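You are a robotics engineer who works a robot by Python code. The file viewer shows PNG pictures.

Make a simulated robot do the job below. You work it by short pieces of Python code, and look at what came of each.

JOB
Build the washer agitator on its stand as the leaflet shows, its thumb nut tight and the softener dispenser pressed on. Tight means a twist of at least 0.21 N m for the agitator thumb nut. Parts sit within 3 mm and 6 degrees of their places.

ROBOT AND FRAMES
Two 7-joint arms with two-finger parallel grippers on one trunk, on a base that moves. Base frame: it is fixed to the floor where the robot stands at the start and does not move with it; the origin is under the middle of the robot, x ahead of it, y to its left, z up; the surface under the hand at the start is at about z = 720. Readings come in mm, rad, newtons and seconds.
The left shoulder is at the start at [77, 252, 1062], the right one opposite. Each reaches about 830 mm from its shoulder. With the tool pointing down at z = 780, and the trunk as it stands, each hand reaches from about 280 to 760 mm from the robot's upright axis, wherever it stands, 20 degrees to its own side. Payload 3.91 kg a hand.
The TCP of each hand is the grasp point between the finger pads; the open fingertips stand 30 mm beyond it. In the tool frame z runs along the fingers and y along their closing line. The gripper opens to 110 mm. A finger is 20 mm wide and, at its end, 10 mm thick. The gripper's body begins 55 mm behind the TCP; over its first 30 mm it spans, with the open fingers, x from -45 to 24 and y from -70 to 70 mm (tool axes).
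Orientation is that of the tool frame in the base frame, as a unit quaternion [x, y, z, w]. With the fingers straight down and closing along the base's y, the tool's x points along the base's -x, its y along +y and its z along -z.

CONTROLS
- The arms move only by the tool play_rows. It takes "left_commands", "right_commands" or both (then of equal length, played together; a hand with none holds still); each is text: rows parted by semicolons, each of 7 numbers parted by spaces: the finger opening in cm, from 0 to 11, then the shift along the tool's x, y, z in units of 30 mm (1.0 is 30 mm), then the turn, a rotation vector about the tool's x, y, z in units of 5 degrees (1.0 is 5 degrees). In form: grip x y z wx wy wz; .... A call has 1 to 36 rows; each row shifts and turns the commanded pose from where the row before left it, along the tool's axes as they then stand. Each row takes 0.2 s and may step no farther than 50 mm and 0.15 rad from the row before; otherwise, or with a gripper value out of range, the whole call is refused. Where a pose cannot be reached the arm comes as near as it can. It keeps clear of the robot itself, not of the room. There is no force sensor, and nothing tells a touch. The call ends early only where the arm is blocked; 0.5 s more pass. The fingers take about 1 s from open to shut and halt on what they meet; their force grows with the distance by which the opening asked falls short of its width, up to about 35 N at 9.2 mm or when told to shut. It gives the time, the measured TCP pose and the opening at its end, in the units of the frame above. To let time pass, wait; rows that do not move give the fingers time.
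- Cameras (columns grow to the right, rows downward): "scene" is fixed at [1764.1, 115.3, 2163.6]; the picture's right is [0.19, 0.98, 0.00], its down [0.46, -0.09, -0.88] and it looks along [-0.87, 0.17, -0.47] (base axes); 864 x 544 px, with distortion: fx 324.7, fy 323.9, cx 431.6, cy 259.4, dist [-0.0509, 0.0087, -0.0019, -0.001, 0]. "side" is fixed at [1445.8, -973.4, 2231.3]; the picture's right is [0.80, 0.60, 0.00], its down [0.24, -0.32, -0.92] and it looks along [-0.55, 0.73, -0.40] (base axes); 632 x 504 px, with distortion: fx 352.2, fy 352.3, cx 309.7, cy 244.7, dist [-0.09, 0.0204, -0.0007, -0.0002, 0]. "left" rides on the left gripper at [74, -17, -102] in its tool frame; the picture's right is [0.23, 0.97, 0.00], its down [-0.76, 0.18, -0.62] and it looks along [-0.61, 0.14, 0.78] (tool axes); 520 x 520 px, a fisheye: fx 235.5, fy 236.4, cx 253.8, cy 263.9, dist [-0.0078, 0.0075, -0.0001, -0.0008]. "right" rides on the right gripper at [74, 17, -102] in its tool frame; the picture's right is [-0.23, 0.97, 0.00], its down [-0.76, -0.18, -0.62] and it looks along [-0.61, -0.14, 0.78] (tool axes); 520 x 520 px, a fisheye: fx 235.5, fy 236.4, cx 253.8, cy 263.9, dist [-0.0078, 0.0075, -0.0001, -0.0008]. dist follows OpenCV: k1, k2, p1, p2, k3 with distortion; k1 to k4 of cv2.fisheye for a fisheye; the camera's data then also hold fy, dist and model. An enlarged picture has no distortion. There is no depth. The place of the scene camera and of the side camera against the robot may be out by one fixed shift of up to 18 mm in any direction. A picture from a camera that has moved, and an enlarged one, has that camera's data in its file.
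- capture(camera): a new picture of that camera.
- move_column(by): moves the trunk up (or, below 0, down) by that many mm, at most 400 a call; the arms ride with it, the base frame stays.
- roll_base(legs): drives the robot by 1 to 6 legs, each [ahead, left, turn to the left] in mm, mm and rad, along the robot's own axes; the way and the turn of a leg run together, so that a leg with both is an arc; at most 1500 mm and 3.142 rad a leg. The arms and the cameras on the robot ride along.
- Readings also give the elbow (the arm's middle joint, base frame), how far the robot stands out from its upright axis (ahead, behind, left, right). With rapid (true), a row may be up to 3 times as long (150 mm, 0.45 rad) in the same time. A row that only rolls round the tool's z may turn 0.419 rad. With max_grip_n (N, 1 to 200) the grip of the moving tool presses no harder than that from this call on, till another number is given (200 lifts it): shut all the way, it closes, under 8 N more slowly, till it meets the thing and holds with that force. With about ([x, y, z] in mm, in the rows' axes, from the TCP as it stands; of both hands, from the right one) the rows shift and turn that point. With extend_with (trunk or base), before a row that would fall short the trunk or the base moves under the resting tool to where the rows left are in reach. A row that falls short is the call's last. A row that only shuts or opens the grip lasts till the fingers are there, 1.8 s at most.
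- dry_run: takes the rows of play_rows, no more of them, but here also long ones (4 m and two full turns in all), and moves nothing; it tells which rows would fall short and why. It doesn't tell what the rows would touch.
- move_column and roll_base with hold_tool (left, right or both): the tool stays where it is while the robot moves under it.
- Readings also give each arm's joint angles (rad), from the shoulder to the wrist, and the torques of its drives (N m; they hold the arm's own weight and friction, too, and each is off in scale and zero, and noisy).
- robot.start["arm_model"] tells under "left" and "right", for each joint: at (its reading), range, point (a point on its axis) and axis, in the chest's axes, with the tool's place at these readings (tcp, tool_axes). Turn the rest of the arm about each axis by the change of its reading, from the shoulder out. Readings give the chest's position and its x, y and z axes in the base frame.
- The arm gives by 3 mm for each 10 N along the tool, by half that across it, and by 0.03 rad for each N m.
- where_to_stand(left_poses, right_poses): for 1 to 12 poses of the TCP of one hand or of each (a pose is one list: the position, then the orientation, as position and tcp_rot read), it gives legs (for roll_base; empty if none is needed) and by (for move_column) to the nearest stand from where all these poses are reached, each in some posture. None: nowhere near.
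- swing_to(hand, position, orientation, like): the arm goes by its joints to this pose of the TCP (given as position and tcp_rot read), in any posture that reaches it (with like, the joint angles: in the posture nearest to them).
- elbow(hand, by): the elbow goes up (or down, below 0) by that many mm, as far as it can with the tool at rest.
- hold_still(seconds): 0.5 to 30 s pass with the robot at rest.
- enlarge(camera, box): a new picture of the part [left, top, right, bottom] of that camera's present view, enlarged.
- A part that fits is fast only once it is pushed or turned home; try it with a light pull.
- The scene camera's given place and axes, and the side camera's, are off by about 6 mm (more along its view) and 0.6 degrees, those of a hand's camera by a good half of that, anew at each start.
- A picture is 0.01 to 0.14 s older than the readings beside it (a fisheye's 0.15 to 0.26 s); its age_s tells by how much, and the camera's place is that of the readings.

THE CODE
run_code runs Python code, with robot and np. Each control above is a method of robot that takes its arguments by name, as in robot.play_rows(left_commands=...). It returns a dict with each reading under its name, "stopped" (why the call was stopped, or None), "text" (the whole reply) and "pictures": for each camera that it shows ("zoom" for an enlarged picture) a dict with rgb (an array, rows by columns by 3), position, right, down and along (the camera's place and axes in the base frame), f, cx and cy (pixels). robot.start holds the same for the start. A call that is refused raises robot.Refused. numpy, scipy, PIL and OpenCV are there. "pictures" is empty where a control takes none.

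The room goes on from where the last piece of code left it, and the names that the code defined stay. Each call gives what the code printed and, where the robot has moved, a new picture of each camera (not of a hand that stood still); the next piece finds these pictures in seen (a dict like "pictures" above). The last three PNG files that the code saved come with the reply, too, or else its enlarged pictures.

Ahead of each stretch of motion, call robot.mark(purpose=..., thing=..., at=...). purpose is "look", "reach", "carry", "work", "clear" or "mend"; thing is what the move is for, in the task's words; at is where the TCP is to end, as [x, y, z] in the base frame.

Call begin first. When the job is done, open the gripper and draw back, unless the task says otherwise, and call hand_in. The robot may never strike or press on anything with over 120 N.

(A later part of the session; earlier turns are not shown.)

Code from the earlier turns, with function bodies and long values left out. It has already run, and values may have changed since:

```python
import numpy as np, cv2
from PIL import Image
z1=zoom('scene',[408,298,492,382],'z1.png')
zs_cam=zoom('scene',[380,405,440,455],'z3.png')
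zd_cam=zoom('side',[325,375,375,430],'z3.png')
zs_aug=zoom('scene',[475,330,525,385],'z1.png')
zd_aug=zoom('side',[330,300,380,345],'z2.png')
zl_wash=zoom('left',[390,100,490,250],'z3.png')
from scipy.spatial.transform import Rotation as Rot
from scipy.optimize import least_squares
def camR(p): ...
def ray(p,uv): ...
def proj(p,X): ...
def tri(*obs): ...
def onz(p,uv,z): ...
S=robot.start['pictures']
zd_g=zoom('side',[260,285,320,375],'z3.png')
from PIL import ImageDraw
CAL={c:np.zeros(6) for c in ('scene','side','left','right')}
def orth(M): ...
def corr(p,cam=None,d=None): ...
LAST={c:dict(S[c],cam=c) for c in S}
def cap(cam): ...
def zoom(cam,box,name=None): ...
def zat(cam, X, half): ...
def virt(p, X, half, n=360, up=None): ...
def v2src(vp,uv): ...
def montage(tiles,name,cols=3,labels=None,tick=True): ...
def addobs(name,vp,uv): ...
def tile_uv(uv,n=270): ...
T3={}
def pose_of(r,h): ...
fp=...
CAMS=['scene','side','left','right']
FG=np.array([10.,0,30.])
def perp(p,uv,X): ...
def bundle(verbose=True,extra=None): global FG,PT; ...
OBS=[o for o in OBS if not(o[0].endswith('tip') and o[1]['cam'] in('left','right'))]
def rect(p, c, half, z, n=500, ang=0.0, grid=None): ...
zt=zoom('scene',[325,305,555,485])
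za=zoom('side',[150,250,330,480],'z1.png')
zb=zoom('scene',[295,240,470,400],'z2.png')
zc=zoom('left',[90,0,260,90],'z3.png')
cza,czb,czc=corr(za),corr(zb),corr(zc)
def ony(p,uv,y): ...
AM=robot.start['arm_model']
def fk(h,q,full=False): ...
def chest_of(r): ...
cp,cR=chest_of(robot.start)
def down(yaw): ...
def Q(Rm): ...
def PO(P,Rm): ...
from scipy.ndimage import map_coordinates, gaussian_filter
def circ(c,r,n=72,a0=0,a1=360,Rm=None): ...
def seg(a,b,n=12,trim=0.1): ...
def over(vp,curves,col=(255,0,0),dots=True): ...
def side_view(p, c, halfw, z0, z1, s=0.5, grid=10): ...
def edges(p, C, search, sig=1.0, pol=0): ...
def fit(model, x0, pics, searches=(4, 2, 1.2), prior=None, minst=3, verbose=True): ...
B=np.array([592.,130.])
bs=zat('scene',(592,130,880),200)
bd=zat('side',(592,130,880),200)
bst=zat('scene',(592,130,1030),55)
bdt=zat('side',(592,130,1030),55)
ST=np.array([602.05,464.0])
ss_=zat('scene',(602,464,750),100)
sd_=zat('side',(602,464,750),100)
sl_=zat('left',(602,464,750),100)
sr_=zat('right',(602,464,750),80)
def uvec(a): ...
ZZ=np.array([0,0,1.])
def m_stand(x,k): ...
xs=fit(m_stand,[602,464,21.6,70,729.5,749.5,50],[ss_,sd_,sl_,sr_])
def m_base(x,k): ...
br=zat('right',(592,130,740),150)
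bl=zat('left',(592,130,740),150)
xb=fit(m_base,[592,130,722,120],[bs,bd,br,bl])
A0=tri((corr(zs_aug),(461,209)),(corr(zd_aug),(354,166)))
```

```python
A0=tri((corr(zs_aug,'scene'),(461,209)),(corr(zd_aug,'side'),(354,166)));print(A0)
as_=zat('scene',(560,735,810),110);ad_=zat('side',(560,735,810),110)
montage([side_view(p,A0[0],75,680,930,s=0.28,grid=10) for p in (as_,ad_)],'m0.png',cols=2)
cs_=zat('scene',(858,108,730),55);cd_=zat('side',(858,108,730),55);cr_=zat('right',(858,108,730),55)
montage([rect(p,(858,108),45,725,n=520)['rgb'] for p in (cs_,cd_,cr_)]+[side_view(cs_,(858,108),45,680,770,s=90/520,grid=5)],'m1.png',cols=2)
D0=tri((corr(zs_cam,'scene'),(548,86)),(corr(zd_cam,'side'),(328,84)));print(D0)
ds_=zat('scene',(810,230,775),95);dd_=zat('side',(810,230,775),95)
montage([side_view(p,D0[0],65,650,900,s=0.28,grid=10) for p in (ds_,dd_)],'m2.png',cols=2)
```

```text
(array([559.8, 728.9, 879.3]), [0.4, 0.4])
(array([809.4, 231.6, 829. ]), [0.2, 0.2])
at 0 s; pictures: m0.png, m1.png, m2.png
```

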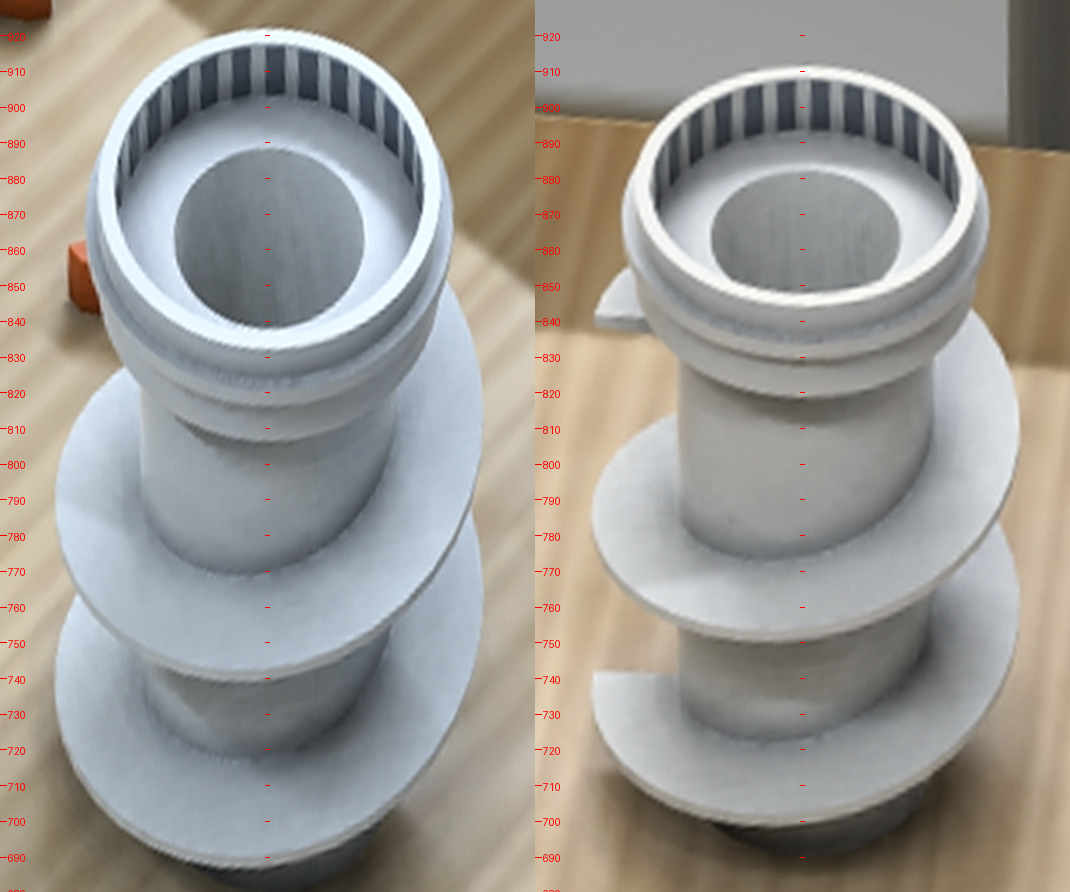

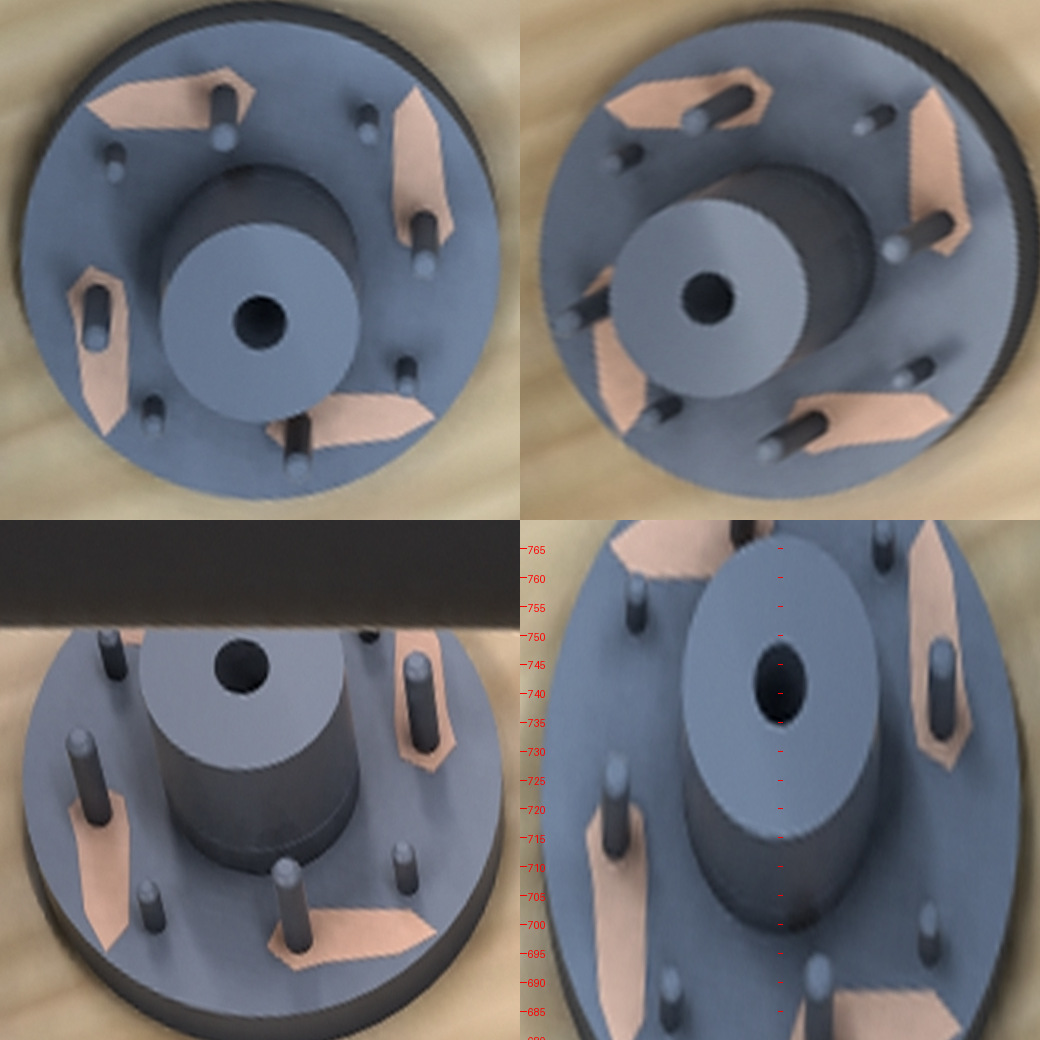

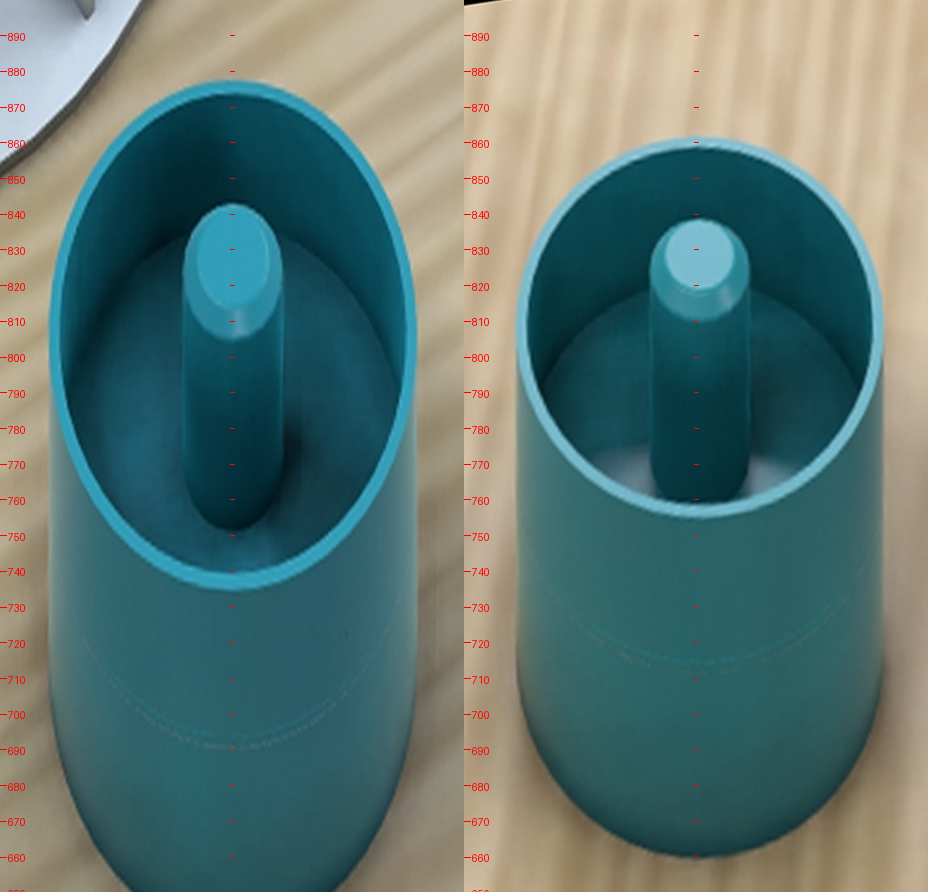

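```python
cz1=corr(z1,'scene');czg=corr(zd_g,'side')
TL=PT['leafTL'];TR=tri((cz1,(569,17)),(czg,(418,23)))[0];BL=tri((cz1,(288,497)),(czg,(447,447)))[0];BR=tri((cz1,(651,312)),(czg,(533,219)))[0]
print(TL,TR,BL,BR)
def plane_view(p,O,ex,ey,w,h,s):
    pc=corr(p);W=int(w/s);H=int(h/s);u,v=np.meshgrid(np.arange(W),np.arange(H))
    P=O+np.outer(u.ravel()*s,ex)+np.outer(v.ravel()*s,ey)
    uv=proj(pc,P).astype(np.float32)
    return cv2.remap(p['rgb'],uv[:,0].reshape(H,W),uv[:,1].reshape(H,W),cv2.INTER_LANCZOS4)
lex=(TR-TL)/np.linalg.norm(TR-TL);ley=(BL-TL);ley-=lex*(ley@lex);ley/=np.linalg.norm(ley)
lz=zoom('scene',[405,295,495,385])
Image.fromarray(plane_view(lz,TL,lex,ley,425,300,0.38)).save('m0.png')
tiles=[]
for cx_,cy_ in((50,105),(130,90),(290,110),(370,110),(50,235),(370,225)):
    X=TL+lex*cx_+ley*cy_
    acc=0
    for k in range(4):
        p=zat('scene',X+np.array([0,k*2.,k*1.5]),60+3*k);acc=acc+plane_view(p,X-45*lex-45*ley,lex,ley,90,90,0.25).astype(float)/4
    tiles.append(np.clip((acc-40)*1.5,0,255).astype(np.uint8))
montage(tiles,'m1.png',cols=3)
```

```text
[360.  262.6 984.1] [204.5 655.5 981.3] [497.5 319.7 720.8] [346.3 707.6 721.1]
at 0 s; pictures: m0.png, m1.png
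```

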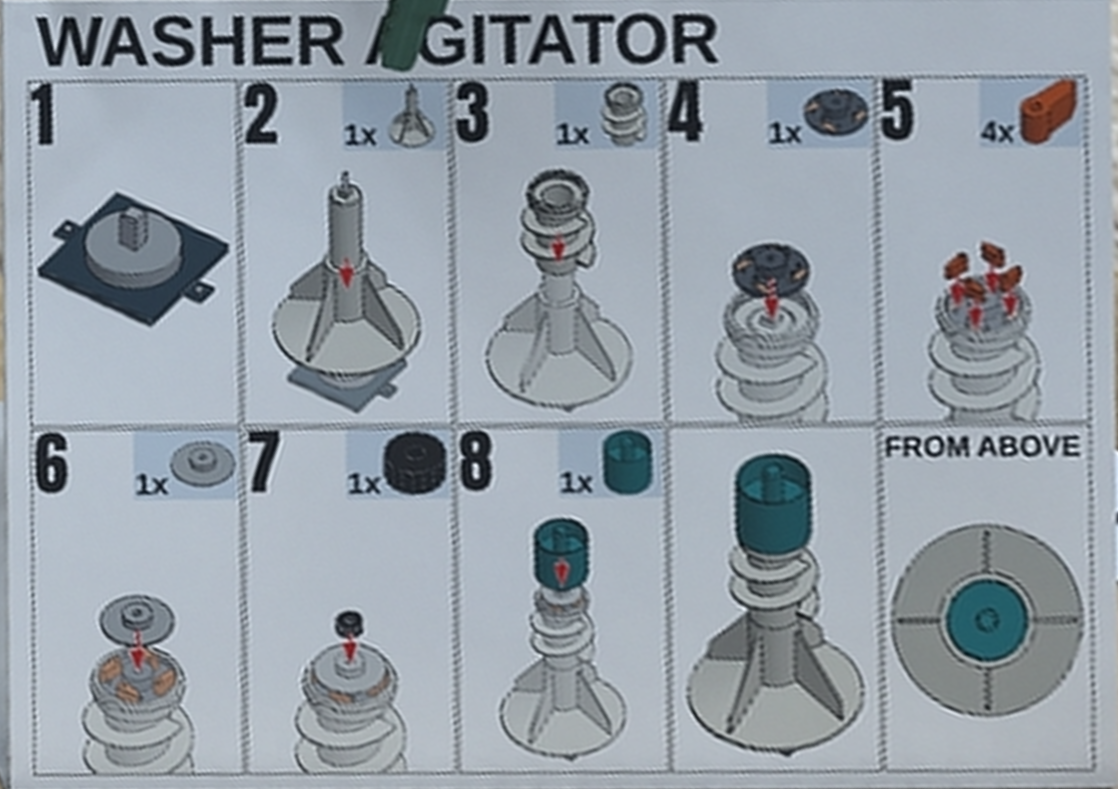

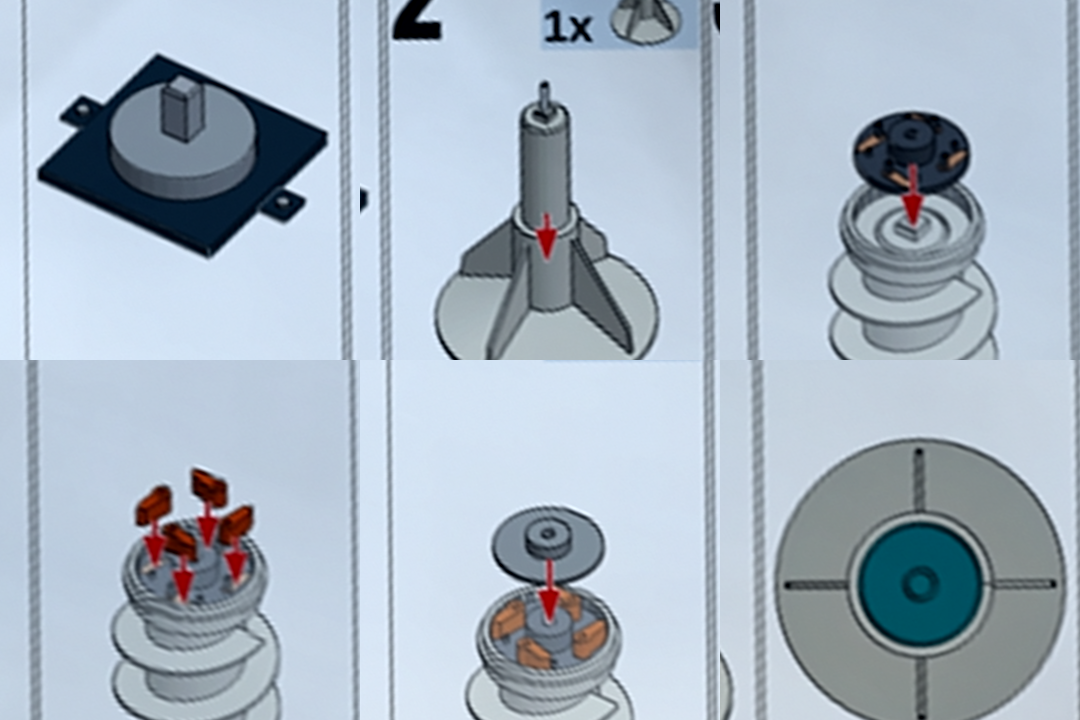

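```python
TH=21.62;EU=uvec(TH);EV=uvec(TH+90)
def UV(P): return np.array([np.dot(P[:2],EU[:2]),np.dot(P[:2],EV[:2])]+list(P[2:]))
def XY(u,v,z): return u*EU+v*EV+z*ZZ
za2=zoom('side',[240,400,380,504],'z1.png');zb2=zoom('scene',[370,400,560,530],'z2.png')
tiles=[]
for n in('dog1','dog2','dog3','dog4'):
    for c in (('right','scene') if n in('dog1','dog2') else ('side','scene' if n=='dog3' else 'left')):
        tiles.append(rect(zat(c,PT[n],40),PT[n],32,735.3,n=270)['rgb'])
W0=onz(corr(zl_wash,'left'),(304,335),731);print('washer',W0,UV(W0))
wl_=zat('left',W0,60);ws_=zat('scene',W0,60)
tiles+=[rect(wl_,W0,50,723,n=270)['rgb'],rect(ws_,W0,50,723,n=270)['rgb'],side_view(wl_,W0,50,680,780,s=100/270),rect(zat('right',PT['nut'],30),PT['nut'],20,733.6,n=270)['rgb']]
montage(tiles,'m0.png',cols=4)
for n in PT: print(n,UV(PT[n]))
print([UV(p) for p in (TL,TR,BL,BR)])
r=robot.dry_run(right_commands='11 0 0 -3 0 0 0');print(r['text'])
```

```text
washer [194.3 719.6 731. ] [445.8 597.3 731. ]
cam [ 837.6 -215.8  742. ]
dog1 [ 357.  -273.1  735.3]
dog1tip [ 340.8 -255.1  735.3]
dog2 [ 538.8 -291.6  735.3]
dog2tip [ 515.9 -282.5  735.3]
dog3 [563.  586.9 735.3]
dog3tip [585.9 596.8 735.3]
dog4 [676.2 545.6 735.3]
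dog4tip [655.8 530.2 735.3]
leafTL [431.4 111.5 984.1]
nut [369.9 -81.7 733.6]
screw1 [730.6 127.7 725.8]
screw2 [730.7 291.4 725.8]
stud [ 598.3  -97.3 1061.9]
[array([431.4, 111.5, 984.1]), array([431.6, 534. , 981.3]), array([580.3, 113.9, 720.8]), array([582.7, 530.2, 721.1])]
every row is in reach
at 0 s; pictures: scene, side, z1.png, z2.png, m0.png
```

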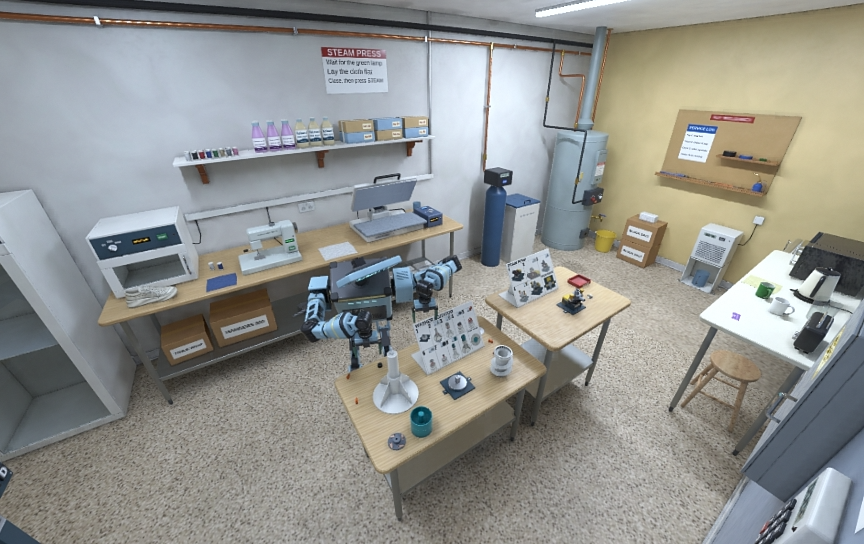

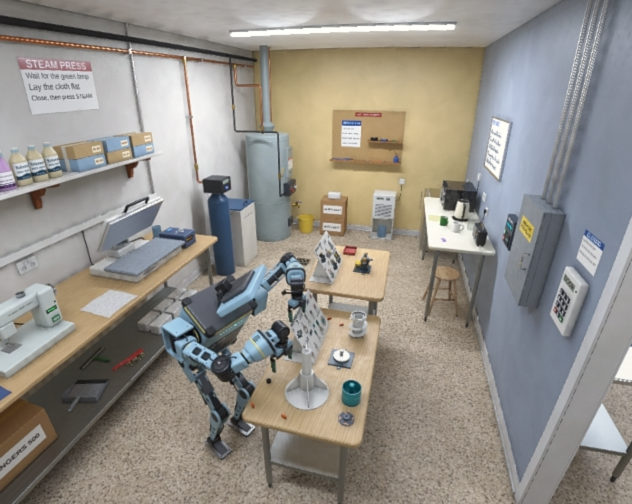

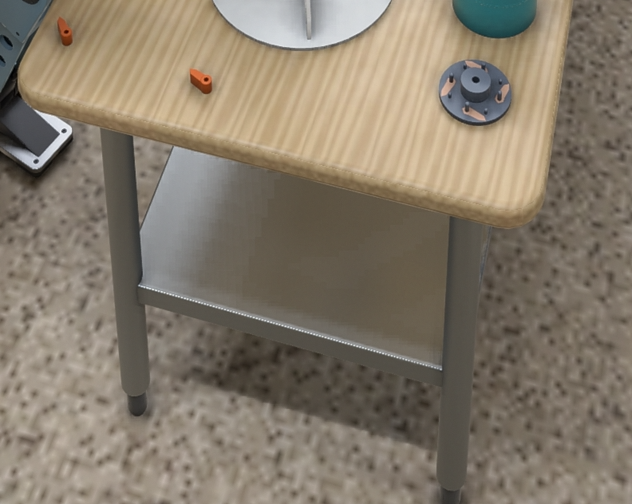

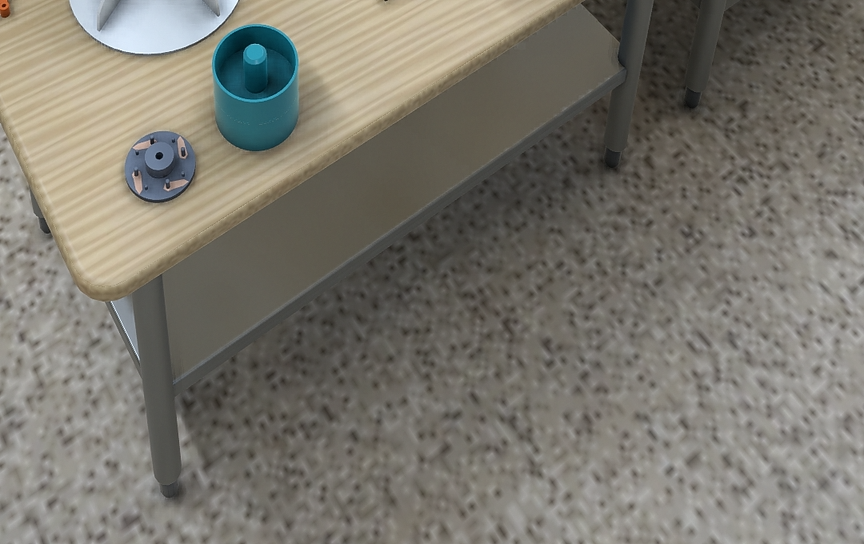

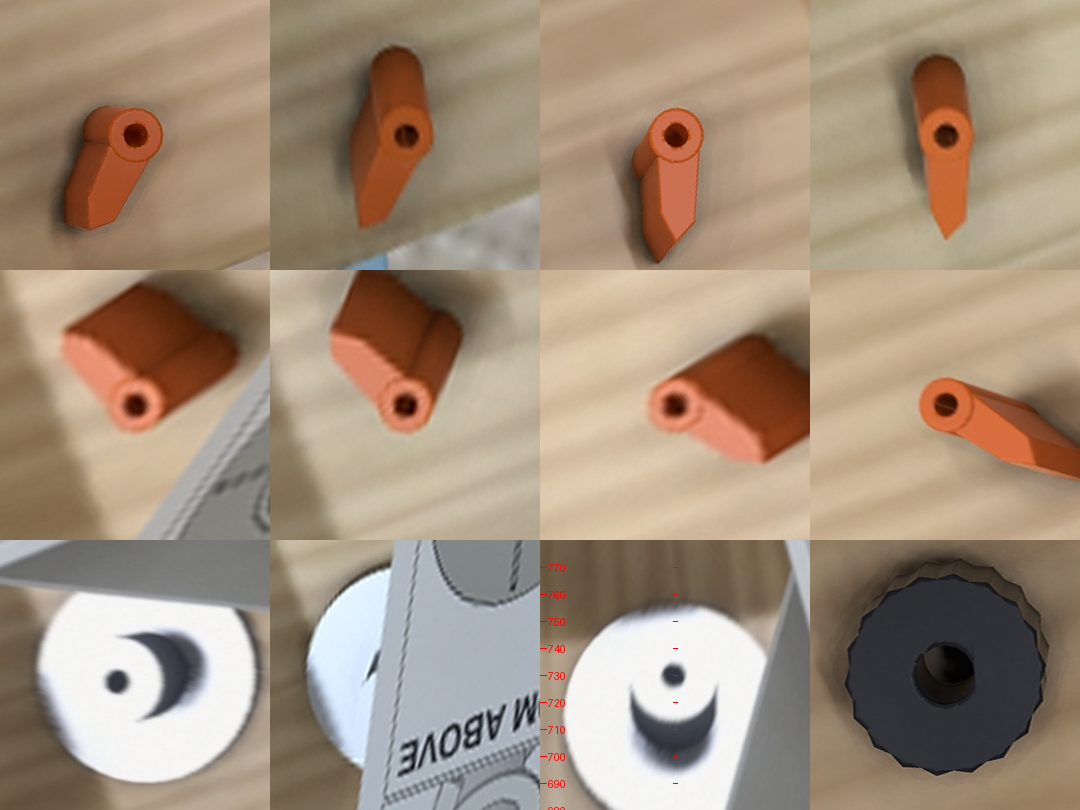

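```python
print('leg foot',UV(onz(corr(za2),(137,412),0)),UV(onz(corr(zb2),(168,492),0)))
STATE=dict(robot.start);LOG=[]
def upd(r):
    for k,v in r.items():
        if k not in('pictures',): STATE[k]=v
    for c,p in r.get('pictures',{}).items():
        if c in LAST: LAST[c]=dict(p,cam=c)
    LOG.append({k:v for k,v in r.items() if k!='pictures'})
    if r.get('stopped'): print('STOPPED:',r['stopped'])
    return r
def leg_to(u,v,hd):
    x,y,h=STATE['robot x, y, heading'];T_=XY(u,v,0)[:2]-np.array([x,y]);th=np.radians(hd)-h
    d=np.array([[np.cos(h),np.sin(h)],[-np.sin(h),np.cos(h)]])@T_
    V=np.eye(2) if abs(th)<1e-6 else np.array([[np.sin(th),-(1-np.cos(th))],[1-np.cos(th),np.sin(th)]])/th
    a,l=np.linalg.solve(V,d);return [float(a),float(l),float(th)]
robot.mark(purpose='reach',thing='agitator base',at=[592,130,1012])
r=upd(robot.move_column(by=120));print(r['text'])
```

```text
leg foot [ 401.8 -255.1    0. ] [ 842.9 -254.2    0. ]
clock: 2.1
left_position: [368.0, 333.5, 1157.8]
left_tcp_rot: [0.0, 1.0, 0.0, 0.0]
left_gripper_width: 110.0
left_joint angles: [0.171, 2.201, 0.445, 2.117, 2.196, -1.407, 0.702]
left_joint torques: [8.79, 8.58, 5.68, -3.38, -0.14, 0.06, 0.08]
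left_elbow: [116.4, 513.3, 1381.6]
right_position: [526.2, 15.3, 1114.7]
right_tcp_rot: [-0.001, 1.0, -0.002, -0.001]
right_gripper_width: 110.0
right_joint angles: [2.039, 0.068, -1.326, 1.222, -1.567, 1.838, -1.976]
right_joint torques: [19.89, 2.06, 6.97, -0.38, 0.1, 0.0, -0.03]
right_elbow: [382.6, -243.9, 1222.6]
trunk travel left (down, up): [-445.0, 69.0]
robot x, y, heading: [-2.8, -1.0, -0.002]
stands out: [575.0, 280.0, 595.0, 317.0]
chest position: [31.9, 0.1, 1193.6]
chest axes: [[0.9303, -0.0001, -0.3667], [0.0, 1.0, -0.0002], [0.3667, 0.0001, 0.9303]]
at 2 s; pictures: scene, right, left, side
```

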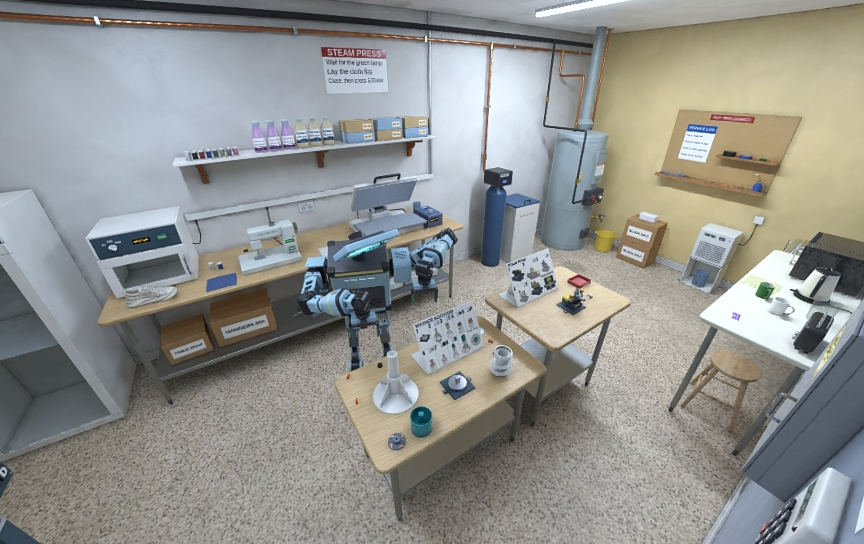

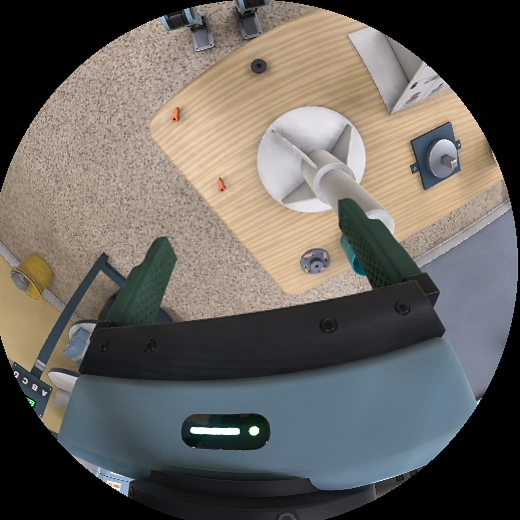

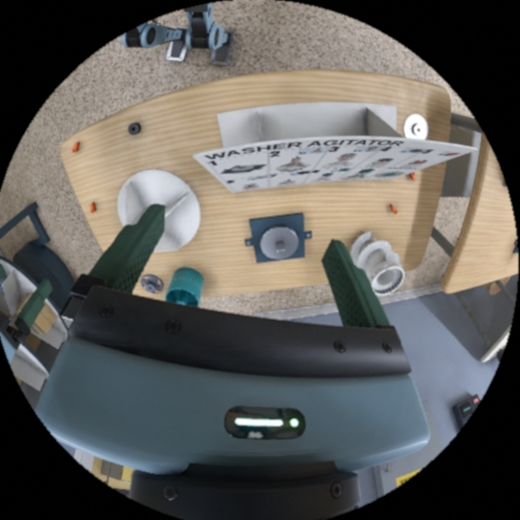

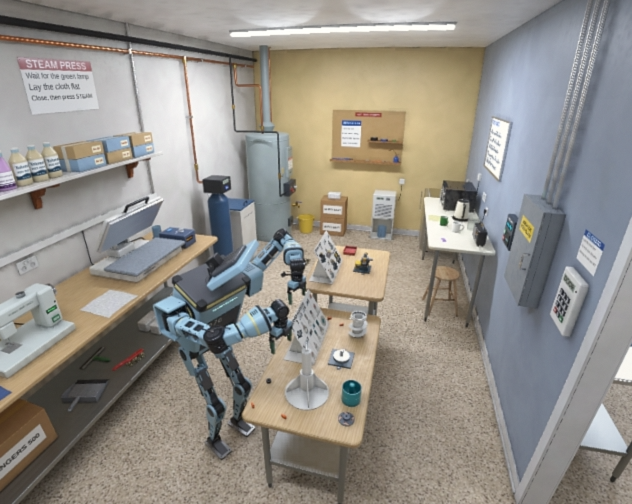

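```python
PT['washer']=W0.copy()
LR=dict(dog1=2.8,dog2=2.8,dog3=2.8,dog4=2.8,nut=4.4,cam=4.6,screw1=4.0,screw2=4.0,washer=4.5,stud=2.8)
def auto_lm(cam,names,show='m0.png',search=(3,1.5,0.8),tiles=None):
    out=[];tl=[] if tiles is None else tiles
    for n in names:
        try: p=zat(cam,PT[n],22)
        except Exception as e: print(n,'out');continue
        X=PT[n];r0=LR[n]
        # coarse: best ring template on the rectified view
        rc=rect(p,X,14,X[2],n=140);g=cv2.GaussianBlur(rc['rgb'].astype(np.float32).mean(2),(0,0),1)
        yy,xx=np.mgrid[-35:36,-35:36];rr=np.hypot(xx,yy)*0.2
        tp=np.where(rr<r0,1.,0)/np.sum(rr<r0)-np.where((rr>=r0)&(rr<r0+2),1.,0)/np.sum((rr>=r0)&(rr<r0+2))
        sc=cv2.filter2D(g,-1,tp.astype(np.float32))*(1 if n.startswith('screw') or n=='stud' else -1)
        sc=sc[40:100,40:100];j,i=np.unravel_index(np.argmax(sc),sc.shape);c0=rc['toxy']((i+40,j+40))
        m=lambda x,k:[circ((x[0],x[1],X[2]),x[2],40)]
        x=fit(m,[c0[0],c0[1],r0],[p],searches=(1.0,0.6),prior=lambda x:[(x[2]-r0)*2],minst=1,verbose=False)
        pc=corr(p);out.append((n,pc,proj(pc,(x[0],x[1],X[2]))[0]))
        rc=rect(p,X,14,X[2],n=180);tl.append((f'{cam} {n}',over(rc,m(x,0))))
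        print(cam,n,'off',np.round(x[:2]-X[:2],2).tolist(),'r',round(x[2],2))
    if show: montage([t[1] for t in tl],show,cols=6,labels=[t[0] for t in tl])
    return out
cap('right');cap('left');tl=[]
o1=auto_lm('right',['dog1','dog2','nut','cam','screw1','screw2'],tiles=tl)
o2=auto_lm('left',['dog1','dog2','dog3','dog4','nut','cam','screw1','screw2','washer'],tiles=tl)
for c in('left','right'):
    P,Rm=pose_of(STATE,c);print(c,np.round(Rm.T@(LAST[c]['position']-P),2).tolist(),np.round(Rm.T@camR(LAST[c]),4).T.tolist())
```

```text
right dog1 off [3.06, -1.6] r 2.87
right dog2 off [3.88, -1.59] r 2.88
right nut off [2.59, -0.89] r 4.62
right cam off [5.72, -0.5] r 4.53
right screw1 off [3.42, 0.33] r 4.25
right screw2 off [2.78, 0.3] r 4.01
left dog1 off [3.14, -1.33] r 2.8
left dog2 off [4.02, -1.45] r 2.77
left dog3 off [2.56, 2.76] r 2.8
left dog4 off [3.12, 3.04] r 2.77
left nut off [2.51, -0.25] r 4.53
left cam off [5.79, -0.73] r 4.4
left screw1 off [4.17, 1.19] r 4.7
left screw2 off [3.72, 1.99] r 4.77
left washer off [1.73, 1.31] r 4.53
left [73.2, -17.2, -104.1] [[0.2286, 0.9736, 0.0002], [-0.7635, 0.1794, -0.6204], [-0.604, 0.1417, 0.7843]]
right [73.17, 16.14, -101.42] [[-0.2282, 0.9736, -0.0022], [-0.7611, -0.1797, -0.6232], [-0.6072, -0.1407, 0.7821]]
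at 2 s; pictures: m0.png
```

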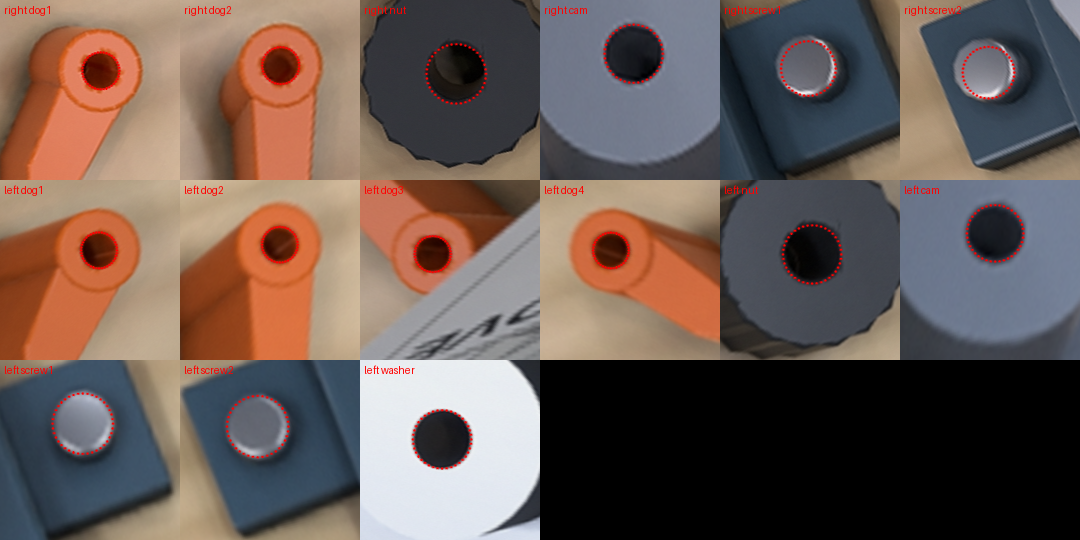

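```python
for c in('left','right'):
    r=robot.capture(camera=c);print(r.keys());print(r['text'])
    p=r['pictures'][c];print(p['position'],LAST[c]['position'],p['along'].tolist(),LAST[c]['along'].tolist(),seen[c]['position'],seen[c]['along'].tolist())
OBS+=[o for o in o1+o2 if not o[0].startswith('screw')]
addobs('washer',dict(corr(zl_wash,'left'),src=corr(zl_wash,'left')),(304,335))
bundle()
```

```text
dict_keys(['stopped', 'text', 'taken', 'pictures'])
taken
[ 294.8  316.3 1261.9] [ 294.8  316.3 1261.9] [0.604, 0.1417, -0.7843] [0.604, 0.1417, -0.7843] [ 294.8  316.3 1261.9] [0.604, 0.1417, -0.7843]
dict_keys(['stopped', 'text', 'taken', 'pictures'])
taken
[ 453.2   31.7 1216.2] [ 453.2   31.7 1216.2] [0.6059, -0.1426, -0.7827] [0.6059, -0.1426, -0.7827] [ 453.2   31.7 1216.2] [0.6059, -0.1426, -0.7827]
screw1 left [-0.4 -0.8]
nut right [ 0.5 -0.7]
dog2 right [ 0.3 -1.1]
dog2 left [ 0.6 -1.6]
cam right [-0.3 -2.4]
dog4 left [-0.4 -1.3]
dog1 right [-0.4  1.7]
dog2 right [-0.4  1.5]
cam right [-0.3  1.1]
dog1 left [-0.5  1.6]
dog2 left [-0.1  0.8]
dog3 left [0.5 1.5]
dog4 left [0.7 1.3]
finger left 1 -1 [-0.0, -0.22]
finger left -1 -1 [-0.16, 0.15]
finger left 1 1 [-0.06, 0.2]
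finger left -1 1 [0.2, -0.18]
finger right 1 -1 [0.14, -0.24]
finger right -1 -1 [0.01, 0.24]
finger right 1 1 [-0.32, 0.18]
finger right -1 1 [0.12, -0.19]
finger scene -1 -1 [-0.17, -0.24]
finger scene -1 1 [0.11, -0.39]
finger scene -1 -1 [0.21, 0.41]
finger scene -1 1 [-0.16, -0.12]
finger side -1 1 [-0.08, 0.49]
finger side 1 1 [-0.31, -0.13]
finger side -1 1 [0.52, -0.13]
finger side 1 1 [0.45, -0.9]
finger side -1 -1 [-0.36, 0.59]
scene [0.15, -0.2, 0.53] [-10.8  21.5  -7.1]
side [-0.06, 0.08, 0.42] [ 4.4 12.7 -6.3]
left [0.62, 0.35, 0.34] [ 2.8 -1.1  1. ]
right [0.77, 0.05, 0.07] [0.2 0.6 5.5]
FG [ 9.4  0.7 29.9] cost 39.64393831382678
cam [857.1 107.4 739.6]
dog1 [ 430.5 -123.1  734.7]
dog1tip [ 408.5 -112.   734.5]
dog2 [606.9 -73.1 734.5]
dog2tip [582.3 -73.2 734.5]
dog3 [305.1 754.1 734.6]
dog3tip [322.8 771.5 734.6]
dog4 [426.  756.8 734.5]
dog4tip [412.8 735.  734.5]
leafTL [359.7 262.7 984.4]
nut [372.1  60.  733.6]
screw1 [630.1 388.1 723.5]
screw2 [569.7 540.7 723.5]
stud [ 592.5  129.8 1061.4]
washer [191.2 723.5 727.7]
at 2 s; pictures: none, as the robot has not moved
```

```python
def nomR(h):
    s=1 if h=='left' else -1
    al=np.array([-0.607,s*0.141,0.782]);al/=np.linalg.norm(al);rt=np.array([s*0.141,0.607,0]);rt/=np.linalg.norm(rt)
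    return np.array([rt,np.cross(al,rt),al]).T
MG={h:(np.array([74,(-17 if h=='left' else 17),-102.]),nomR(h)) for h in('left','right')}
STOPS={}
def skey(p): 
    p=p.get('raw',p);return tuple(np.round(p['position'],1))+tuple(np.round(p['along'],4))
def reg_stop(h,p,r):
    k=skey(p)
    if k in STOPS: return k
    P,Rm=pose_of(r,h);Rc=orth(camR(p.get('raw',p)))@MG[h][1].T;Pc=np.array(p.get('raw',p)['position'])-Rc@MG[h][0]
    R=Rot.from_matrix([Rm,Rc]).mean().as_matrix();Pc2=np.array(p.get('raw',p)['position'])-R@MG[h][0]
    STOPS[k]=dict(h=h,P=0.6*P+0.4*Pc2,R=R,d=np.zeros(6),dP=Pc2-P,dR=Rot.from_matrix(Rm.T@Rc).as_rotvec(),w=r[h+'_gripper_width'])
    return k
def tool_of(k,d=None):
    s=STOPS[k];d=s['d'] if d is None else d
    return s['P']+d[3:],Rot.from_rotvec(d[:3]).as_matrix()@s['R']
def corr(p,cam=None,d=None,sd=None):
    cam=cam or p['cam'];raw=p.get('raw',p)
    d=CAL[cam] if d is None else d
    if cam in MG:
        P,Rt=tool_of(skey(raw),sd);R0=Rt@MG[cam][1];o=P+Rt@MG[cam][0]
    else: R0=orth(camR(raw));o=np.array(raw['position'],float)
    R=R0@Rot.from_rotvec(d[:3]).as_matrix()
    q=dict(p);q['raw']=raw;q['cam']=cam
    q['position']=o+R0@d[3:];q['right'],q['down'],q['along']=R.T
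    return q
def intool(p,d=None):
    # the picture with its camera placed in the tool frame
    cam=p['cam'];d=CAL[cam] if d is None else d;q=dict(p);q['raw']=p.get('raw',p)
    q['position']=MG[cam][0]+MG[cam][1]@d[3:];q['right'],q['down'],q['along']=(MG[cam][1]@Rot.from_rotvec(d[:3]).as_matrix()).T
    return q
K0={h:reg_stop(h,S[h],robot.start) for h in MG}
for h in MG: reg_stop(h,LAST[h],STATE)
for k,s in STOPS.items(): print(s['h'],s['dP'],np.round(s['dR'],4).tolist())
FOBS=[(K0[k[0]],sx,k[1],55.0,T3[k]['src'],v2src(T3[k],tile_uv(uv))) for k,l in fp.items() for sx,uv in l]
def cap(cam):
    r=robot.capture(camera=cam);p=dict(r['pictures'][cam],cam=cam);LAST[cam]=p
    if cam in MG: reg_stop(cam,p,STATE)
    return p
def bundle(verbose=True,extra=None,thr=0.6):
    global FG
    names=sorted({o[0] for o in OBS if sum(q[0]==o[0] for q in OBS)>1})
    ks=list({skey(o[1]) for o in OBS if o[1]['cam'] in MG}|{f[0] for f in FOBS})
    X0=[PT[nm] if nm in PT else tri(*[(corr(p),uv) for n,p,uv in OBS if n==nm])[0] for nm in names]
    x0=np.r_[np.concatenate([CAL[c] for c in CAMS]),FG,np.concatenate([STOPS[k]['d'] for k in ks]),np.ravel(X0)];nk=27+6*len(ks)
    def local(p,uv):
        q=dict(p,position=np.zeros(3),right=np.array([1.,0,0]),down=np.array([0,1.,0]),along=np.array([0,0,1.]));d=ray(q,uv)[1]
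        a=np.cross([0,1.,0],d);a/=np.linalg.norm(a);return np.array([a,np.cross(d,a)])
    ob=[(n,p['cam'],skey(p) if p['cam'] in MG else None,local(p,uv)) for n,p,uv in OBS if n in names]
    fo=[(k,sx,sy,hw,p['cam'],local(p,uv)) for k,sx,sy,hw,p,uv in FOBS]
    F0={c:(np.array(S[c]['position']),orth(camR(S[c]))) for c in('scene','side')}
    def res(x,show=False):
        cal={c:x[6*i:6*i+6] for i,c in enumerate(CAMS)};fg=x[24:27];sd=dict(zip(ks,x[27:nk].reshape(-1,6)));P=dict(zip(names,x[nk:].reshape(-1,3)))
        dR={c:Rot.from_rotvec(cal[c][:3]).as_matrix() for c in CAMS};C={};TO={k:tool_of(k,sd[k]) for k in ks}
        for c in F0: C[c,None]=(F0[c][0]+F0[c][1]@cal[c][3:],F0[c][1]@dR[c])
        for k in ks:
            h=STOPS[k]['h'];Pt,Rt=TO[k];R0=Rt@MG[h][1];C[h,k]=(Pt+Rt@MG[h][0]+R0@cal[h][3:],R0@dR[h])
        r=[]
        for n,c,k,ab in ob:
            o,R=C[c,k];v=R.T@(P[n]-o);e=ab@v;s=0.35 if k is None else 0.08+np.linalg.norm(v)/3000
            r+=list(e/s)
            if show and np.abs(e).max()>thr: print(n,c,e)
        for k,sx,sy,hw,c,ab in fo:
            X=TO[k][0]+TO[k][1]@np.array([sx*fg[0],sy*(hw+fg[1]),fg[2]]);o,R=C[c,k if c in MG else None]
            e=ab@(R.T@(X-o));r+=list(e/(0.3 if c in MG else 0.7))
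            if show and np.abs(e).max()>thr: print('finger',c,sx,sy,np.round(e,2).tolist())
        for c in CAMS:
            fx=c in F0
            r+=list(cal[c][:3]/np.radians(0.6 if fx else 0.35));r+=list(cal[c][3:]/(14 if fx else 3.5))
        for k in ks: r+=list(sd[k][:3]/0.0015)+list(sd[k][3:]/0.5)
        r+=[(fg[0]-10)/1,fg[1]/0.5,(fg[2]-30)/0.5]
        zs=[P[n][2] for n in names if n.startswith('dog')]
        r+=[(z-np.mean(zs))/0.15 for z in zs]
        r+=[(P['screw1'][2]-P['screw2'][2])/0.1]
        if extra: r+=extra(P,cal)
        return np.array(r)
    sc=np.r_[np.tile([.001]*3+[1]*3,4),np.ones(3),np.tile([.001]*3+[1]*3,len(ks)),np.ones(len(x0)-nk)]
    s=least_squares(res,x0,loss='soft_l1',f_scale=1.5,x_scale=sc,max_nfev=40)
    for i,c in enumerate(CAMS): CAL[c]=s.x[6*i:6*i+6]
    for k,d in zip(ks,s.x[27:nk].reshape(-1,6)): STOPS[k]['d']=d
    FG=s.x[24:27];PT.update(dict(zip(names,s.x[nk:].reshape(-1,3))))
    if verbose:
        res(s.x,True)
        for c in CAMS: print(c,np.round(np.degrees(CAL[c][:3]),2).tolist(),CAL[c][3:])
        for k in ks: print(STOPS[k]['h'],np.round(STOPS[k]['d'][:3]*1000,1),STOPS[k]['d'][3:])
        print('FG',FG,'cost',s.cost)
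        print({n:np.round(PT[n],1).tolist() for n in names})
bundle()
```

```text
left [-1.3 -1.3  0.3] [0.0009, -0.0017, -0.0008]
right [-0.2  0.9 -0.5] [-0.0034, -0.0001, 0.0016]
left [ 0.6 -0.2  2. ] [0.001, 0.0035, -0.0024]
right [ 0.8 -0.8 -0.6] [-0.002, -0.0005, 0.002]
finger side 1 1 [-0.65, 0.48]
scene [-0.08, -0.22, 0.39] [-11.5  14.2  -3.7]
side [-0.15, 0.12, 0.14] [ 0.8  9.4 -2.8]
left [0.17, 0.43, 0.2] [ 1.6 -3.2 -0.6]
right [0.29, 0.2, 0.19] [ 0.7 -1.1  4.8]
right [-0.5  2.1 -0.1] [-0.3 -0.1 -0.9]
right [ 0.5 -1.8  0.7] [ 0.3 -0.2  0.8]
left [0.2 2.3 0.3] [-0.3  0.1 -0.7]
left [ 0.3 -1.9 -0.3] [0.3 0.2 0.8]
FG [ 9.4  0.9 29.9] cost 25.696544809384733
{'cam': [858.0, 108.6, 742.5], 'dog1': [432.9, -122.0, 736.2], 'dog1tip': [411.1, -111.3, 736.1], 'dog2': [608.5, -72.1, 736.1], 'dog2tip': [584.0, -72.1, 736.1], 'dog3': [306.3, 753.3, 736.1], 'dog3tip': [323.8, 770.9, 736.1], 'dog4': [426.7, 756.6, 736.1], 'dog4tip': [413.4, 734.8, 736.1], 'leafTL': [360.1, 262.4, 985.0], 'nut': [374.0, 60.5, 734.6], 'screw1': [631.7, 388.3, 726.6], 'screw2': [571.1, 540.5, 726.5], 'stud': [592.4, 130.1, 1062.7], 'washer': [194.1, 715.0, 736.5]}
at 2 s; pictures: none, as the robot has not moved
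```

```python
def ik(h,P,Rm,q0,w=None,it=60,qpref=None):
    # P,Rm in chest frame
    rg=np.array(AM[h]['range']);q=np.array(q0,float)
    for i in range(it):
        p,R,pts,ax=fk(h,q,True);e=np.r_[(P-p)/300,Rot.from_matrix(Rm@R.T).as_rotvec()]
        if np.abs(e).max()<2e-4 and qpref is None: break
        J=np.r_[np.cross(ax,p-pts).T/300,ax.T];Ji=J.T@np.linalg.inv(J@J.T+1e-3*np.eye(6));dq=Ji@e
        if qpref is not None and i<it-8: dq+=0.2*(np.eye(7)-Ji@J)@(qpref-q)
        dq*=min(1,0.3/max(np.abs(dq).max(),1e-9));q=np.clip(q+dq,rg[:,0]+0.02,rg[:,1]-0.02)
    p,R=fk(h,q);return q,np.linalg.norm(P-p),np.linalg.norm(Rot.from_matrix(Rm@R.T).as_rotvec())
def chest_at(u,v,hd,lv=120):
    t=lv/120;pos=np.array([62.8+t*(34.7-62.8),1,1073.4+lv]);pit=32.26+t*(21.51-32.26)
    Rz=Rot.from_euler('z',hd,degrees=True).as_matrix()
    return XY(u,v,0)+Rz@pos,Rz@Rot.from_euler('y',pit,degrees=True).as_matrix()
SC=np.array([601.6,464.3,0])
KEY=[('right','base',(592,130,1012),41.5),('right','standR hi',(*SC[:2],1100),21.6),('right','standR disp',(*SC[:2],1190),21.6),('right','cam',(858,108,762),57),
('right','disp',(809.4,231.6,805),21),('right','dog1',(420,-115,758),153.6),('right','dog2',(594,-72,758),180),('right','nut',(374,60,752),21),
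('left','auger',(560,729,890),21),('left','standL hi',(*SC[:2],1275),21),('left','dog3',(316,763,758),45),('left','dog4',(419,744,758),-121.5),('left','washer',(194,715,757),21)]
for u,v,hd,lv in((210,170,TH,120),(235,150,TH,120),(235,170,TH,60)):
    cp,cR=chest_at(u,v,hd,lv);print(u,v,lv)
    for h,n,P,yw in KEY:
        sh=cp+cR@np.array(AM[h]['point'][1]);Wr=np.array(P)+190*ZZ
        q0=np.array(STATE[h+'_joint angles']);best=None
        for q7 in(-2,0,2):
            q0[6]=q7;o=ik(h,cR.T@(np.array(P)-cp),cR.T@down(yw),q0)
            if best is None or o[1]+100*o[2]<best[1]+100*best[2]-0.2: best=o
        el=cp+cR@fk(h,best[0],True)[2][3]
        print('  ',h,n,round(np.linalg.norm(Wr-sh)),np.round(best[0],2).tolist(),round(best[1],1),round(best[2],3),UV(el))
```

```text
210 170 120
   right base 336 [1.74, 1.08, -1.27, 2.23, -1.58, 1.72, -2.35] 0.0 0.0 [ 443.8 -360.7 1156.9]
   right standR hi 560 [2.02, 0.02, -1.34, 1.21, -1.58, 1.81, -1.94] 0.0 0.0 [ 595.2  -57.9 1217.1]
   right standR disp 583 [2.17, -0.04, -1.27, 1.05, -1.51, 1.93, -2.0] 0.0 0.0 [ 584.1  -38.4 1269.5]
   right cam 634 [1.51, 0.46, -1.38, 0.51, -1.76, 1.23, 2.57] 0.0 0.0 [ 548.6 -201.  1060. ]
   right disp 605 [1.59, 0.42, -1.47, 0.87, -1.79, 1.32, -2.67] 0.0 0.0 [ 560.  -189.7 1077.3]
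   right dog1 311 [1.06, 1.71, -1.88, 2.32, -2.56, 0.72, 1.9] 0.0 0.0 [ 244.  -414.5 1195.2]
   right dog2 409 [1.23, 1.45, -1.59, 1.95, -1.98, 0.94, 1.02] 0.0 0.0 [ 316.2 -407.6 1139.2]
   right nut 266 [1.13, 1.12, -1.95, 2.48, -2.72, 1.28, -1.51] 0.0 0.0 [ 371.3 -369.1 1055.6]
   left auger 539 [-0.97, 2.55, 0.81, 1.34, 1.95, -1.02, 0.56] 0.3 0.001 [ 548.2  591.8 1230.8]
   left standL hi 584 [-0.64, 2.55, 1.54, 1.26, 2.07, -1.81, 1.08] 172.6 0.375 [ 511.7  585.  1339.9]
   left dog3 427 [-0.84, 2.38, 0.07, 1.88, 1.45, -0.31, 1.4] 0.0 0.0 [ 500.2  652.  1241.5]
   left dog4 480 [-1.02, 2.42, 0.44, 1.65, 1.71, -0.56, -1.73] 0.0 0.0 [ 523.   632.3 1205.7]
   left washer 345 [-0.08, 1.52, -0.45, 2.2, 0.9, -0.92, 0.85] 0.0 0.0 [ 275.3  754.8 1148.8]
235 150 120
   right base 310 [1.74, 1.06, -1.27, 2.32, -1.57, 1.72, -2.24] 0.0 0.0 [ 475.  -376.4 1155. ]
   right standR hi 550 [2.02, -0.01, -1.34, 1.27, -1.57, 1.81, -1.85] 0.0 0.0 [ 619.5  -68.6 1216.4]
   right standR disp 574 [2.17, -0.07, -1.26, 1.12, -1.49, 1.93, -1.9] 0.0 0.0 [ 608.2  -50.8 1268.8]
   right cam 608 [1.48, 0.59, -1.41, 0.85, -1.8, 1.24, 2.79] 0.0 0.0 [ 551.4 -262.7 1058.3]
   right disp 582 [1.57, 0.48, -1.49, 1.07, -1.82, 1.33, -2.53] 0.0 0.0 [ 577.1 -227.5 1075.2]
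   right dog1 293 [1.01, 1.7, -1.93, 2.38, -2.73, 0.75, 2.05] 0.0 0.0 [ 271.1 -434.7 1191.8]
   right dog2 384 [1.21, 1.47, -1.62, 2.05, -2.07, 0.93, 1.13] 0.0 0.0 [ 333.8 -429.2 1142.6]
   right nut 258 [1.12, 1.04, -2.03, 2.49, -2.8, 1.36, -1.39] 5.3 0.013 [ 408.6 -373.8 1035.1]
   left auger 517 [-0.84, 2.55, 0.59, 1.46, 2.05, -0.89, 0.53] 0.1 0.0 [ 563.7  575.9 1262.9]
   left standL hi 557 [-0.61, 2.55, 1.54, 1.35, 2.09, -1.81, 1.11] 135.2 0.307 [ 533.1  565.  1345.6]
   left dog3 418 [-0.82, 2.15, 0.15, 1.91, 1.33, -0.47, 1.32] 0.0 0.0 [ 471.1  679.9 1225.3]
   left dog4 464 [-0.99, 2.35, 0.4, 1.72, 1.61, -0.55, -1.69] 0.0 0.0 [ 530.   632.6 1209.3]
   left washer 343 [0.21, 1.64, -0.86, 2.21, 0.86, -0.75, 0.92] 0.0 0.0 [ 307.9  736.5 1184.2]
235 170 60
   right base 307 [1.89, 1.1, -1.12, 2.34, -1.39, 1.85, -2.25] 0.0 0.0 [ 475.7 -366.  1112.2]
   right standR hi 544 [2.19, 0.03, -1.25, 1.31, -1.51, 1.92, -1.82] 0.0 0.0 [ 630.1  -61.4 1182.2]
   right standR disp 578 [2.4, -0.03, -1.26, 1.1, -1.36, 1.99, -1.91] 0.0 0.0 [ 608.8  -42.3 1250.1]
   right cam 579 [1.62, 0.75, -1.36, 1.09, -1.81, 1.36, 2.86] 0.0 0.0 [ 545.2 -285.9 1022.7]
   right disp 552 [1.72, 0.61, -1.43, 1.27, -1.81, 1.45, -2.47] 0.0 0.0 [ 579.1 -245.9 1037.8]
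   right dog1 257 [1.17, 1.97, -1.91, 2.49, -2.53, 0.71, 1.78] 8.2 0.017 [ 227.6 -398.7 1197.1]
   right dog2 351 [1.34, 1.65, -1.53, 2.18, -1.95, 1.01, 1.02] 0.1 0.0 [ 306.  -415.1 1122. ]
   right nut 195 [1.2, 1.27, -1.96, 2.49, -2.78, 1.43, -1.49] 100.3 0.255 [ 377.2 -390.5 1023.5]
   left auger 492 [-0.58, 2.55, 0.58, 1.59, 2.09, -0.95, 0.59] 0.2 0.0 [ 560.4  596.3 1245.4]
   left standL hi 588 [-0.41, 2.55, 1.54, 1.24, 2.19, -1.88, 1.11] 169.9 0.381 [ 527.8  585.  1309.3]
   left dog3 367 [-0.46, 2.38, -0.15, 2.12, 1.33, -0.3, 1.51] 0.0 0.0 [ 510.8  654.7 1243.5]
   left dog4 419 [-0.68, 2.32, 0.34, 1.91, 1.59, -0.63, -1.61] 0.0 0.0 [ 525.8  660.5 1195.1]
   left washer 284 [0.41, 1.82, -0.93, 2.42, 0.87, -0.76, 1.02] 0.0 0.0 [ 322.8  751.3 1182.9]
at 2 s; pictures: none, as the robot has not moved
```

```python
lg=leg_to(215,168,TH);print(lg)
r=upd(robot.roll_base(legs=[lg]));print(r['text'])
print(UV(np.array(STATE['robot x, y, heading'][:2])),UV(np.array(STATE['left_position'])),UV(np.array(STATE['right_position'])))
```

```text
[183.50612311052856, 207.22245033747146, 0.37934018428117405]
clock: 4.9
left_position: [360.4, 683.2, 1158.5]
left_tcp_rot: [-0.188, 0.982, 0.0, -0.001]
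left_gripper_width: 110.0
left_joint angles: [0.171, 2.201, 0.445, 2.117, 2.194, -1.405, 0.702]
left_joint torques: [9.36, 9.05, 5.67, -3.73, -0.03, -0.05, 0.01]
left_elbow: [62.7, 755.3, 1384.8]
right_position: [626.4, 443.7, 1115.6]
right_tcp_rot: [-0.188, 0.982, -0.001, 0.0]
right_gripper_width: 110.0
right_joint angles: [2.04, 0.068, -1.326, 1.222, -1.567, 1.84, -1.976]
right_joint torques: [19.84, 2.12, 7.55, -1.02, 0.01, -0.08, -0.07]
right_elbow: [588.2, 147.4, 1223.4]
trunk travel left (down, up): [-444.0, 70.0]
robot x, y, heading: [142.3, 235.9, 0.382]
stands out: [574.0, 280.0, 595.0, 317.0]
chest position: [171.8, 248.0, 1193.4]
chest axes: [[0.8648, 0.3434, -0.3664], [-0.3692, 0.9293, -0.0004], [0.3404, 0.1357, 0.9305]]
[219.2 166.9] [ 586.8  502.3 1158.5] [ 745.8  181.7 1115.6]
at 5 s; pictures: scene, right, left, side
```

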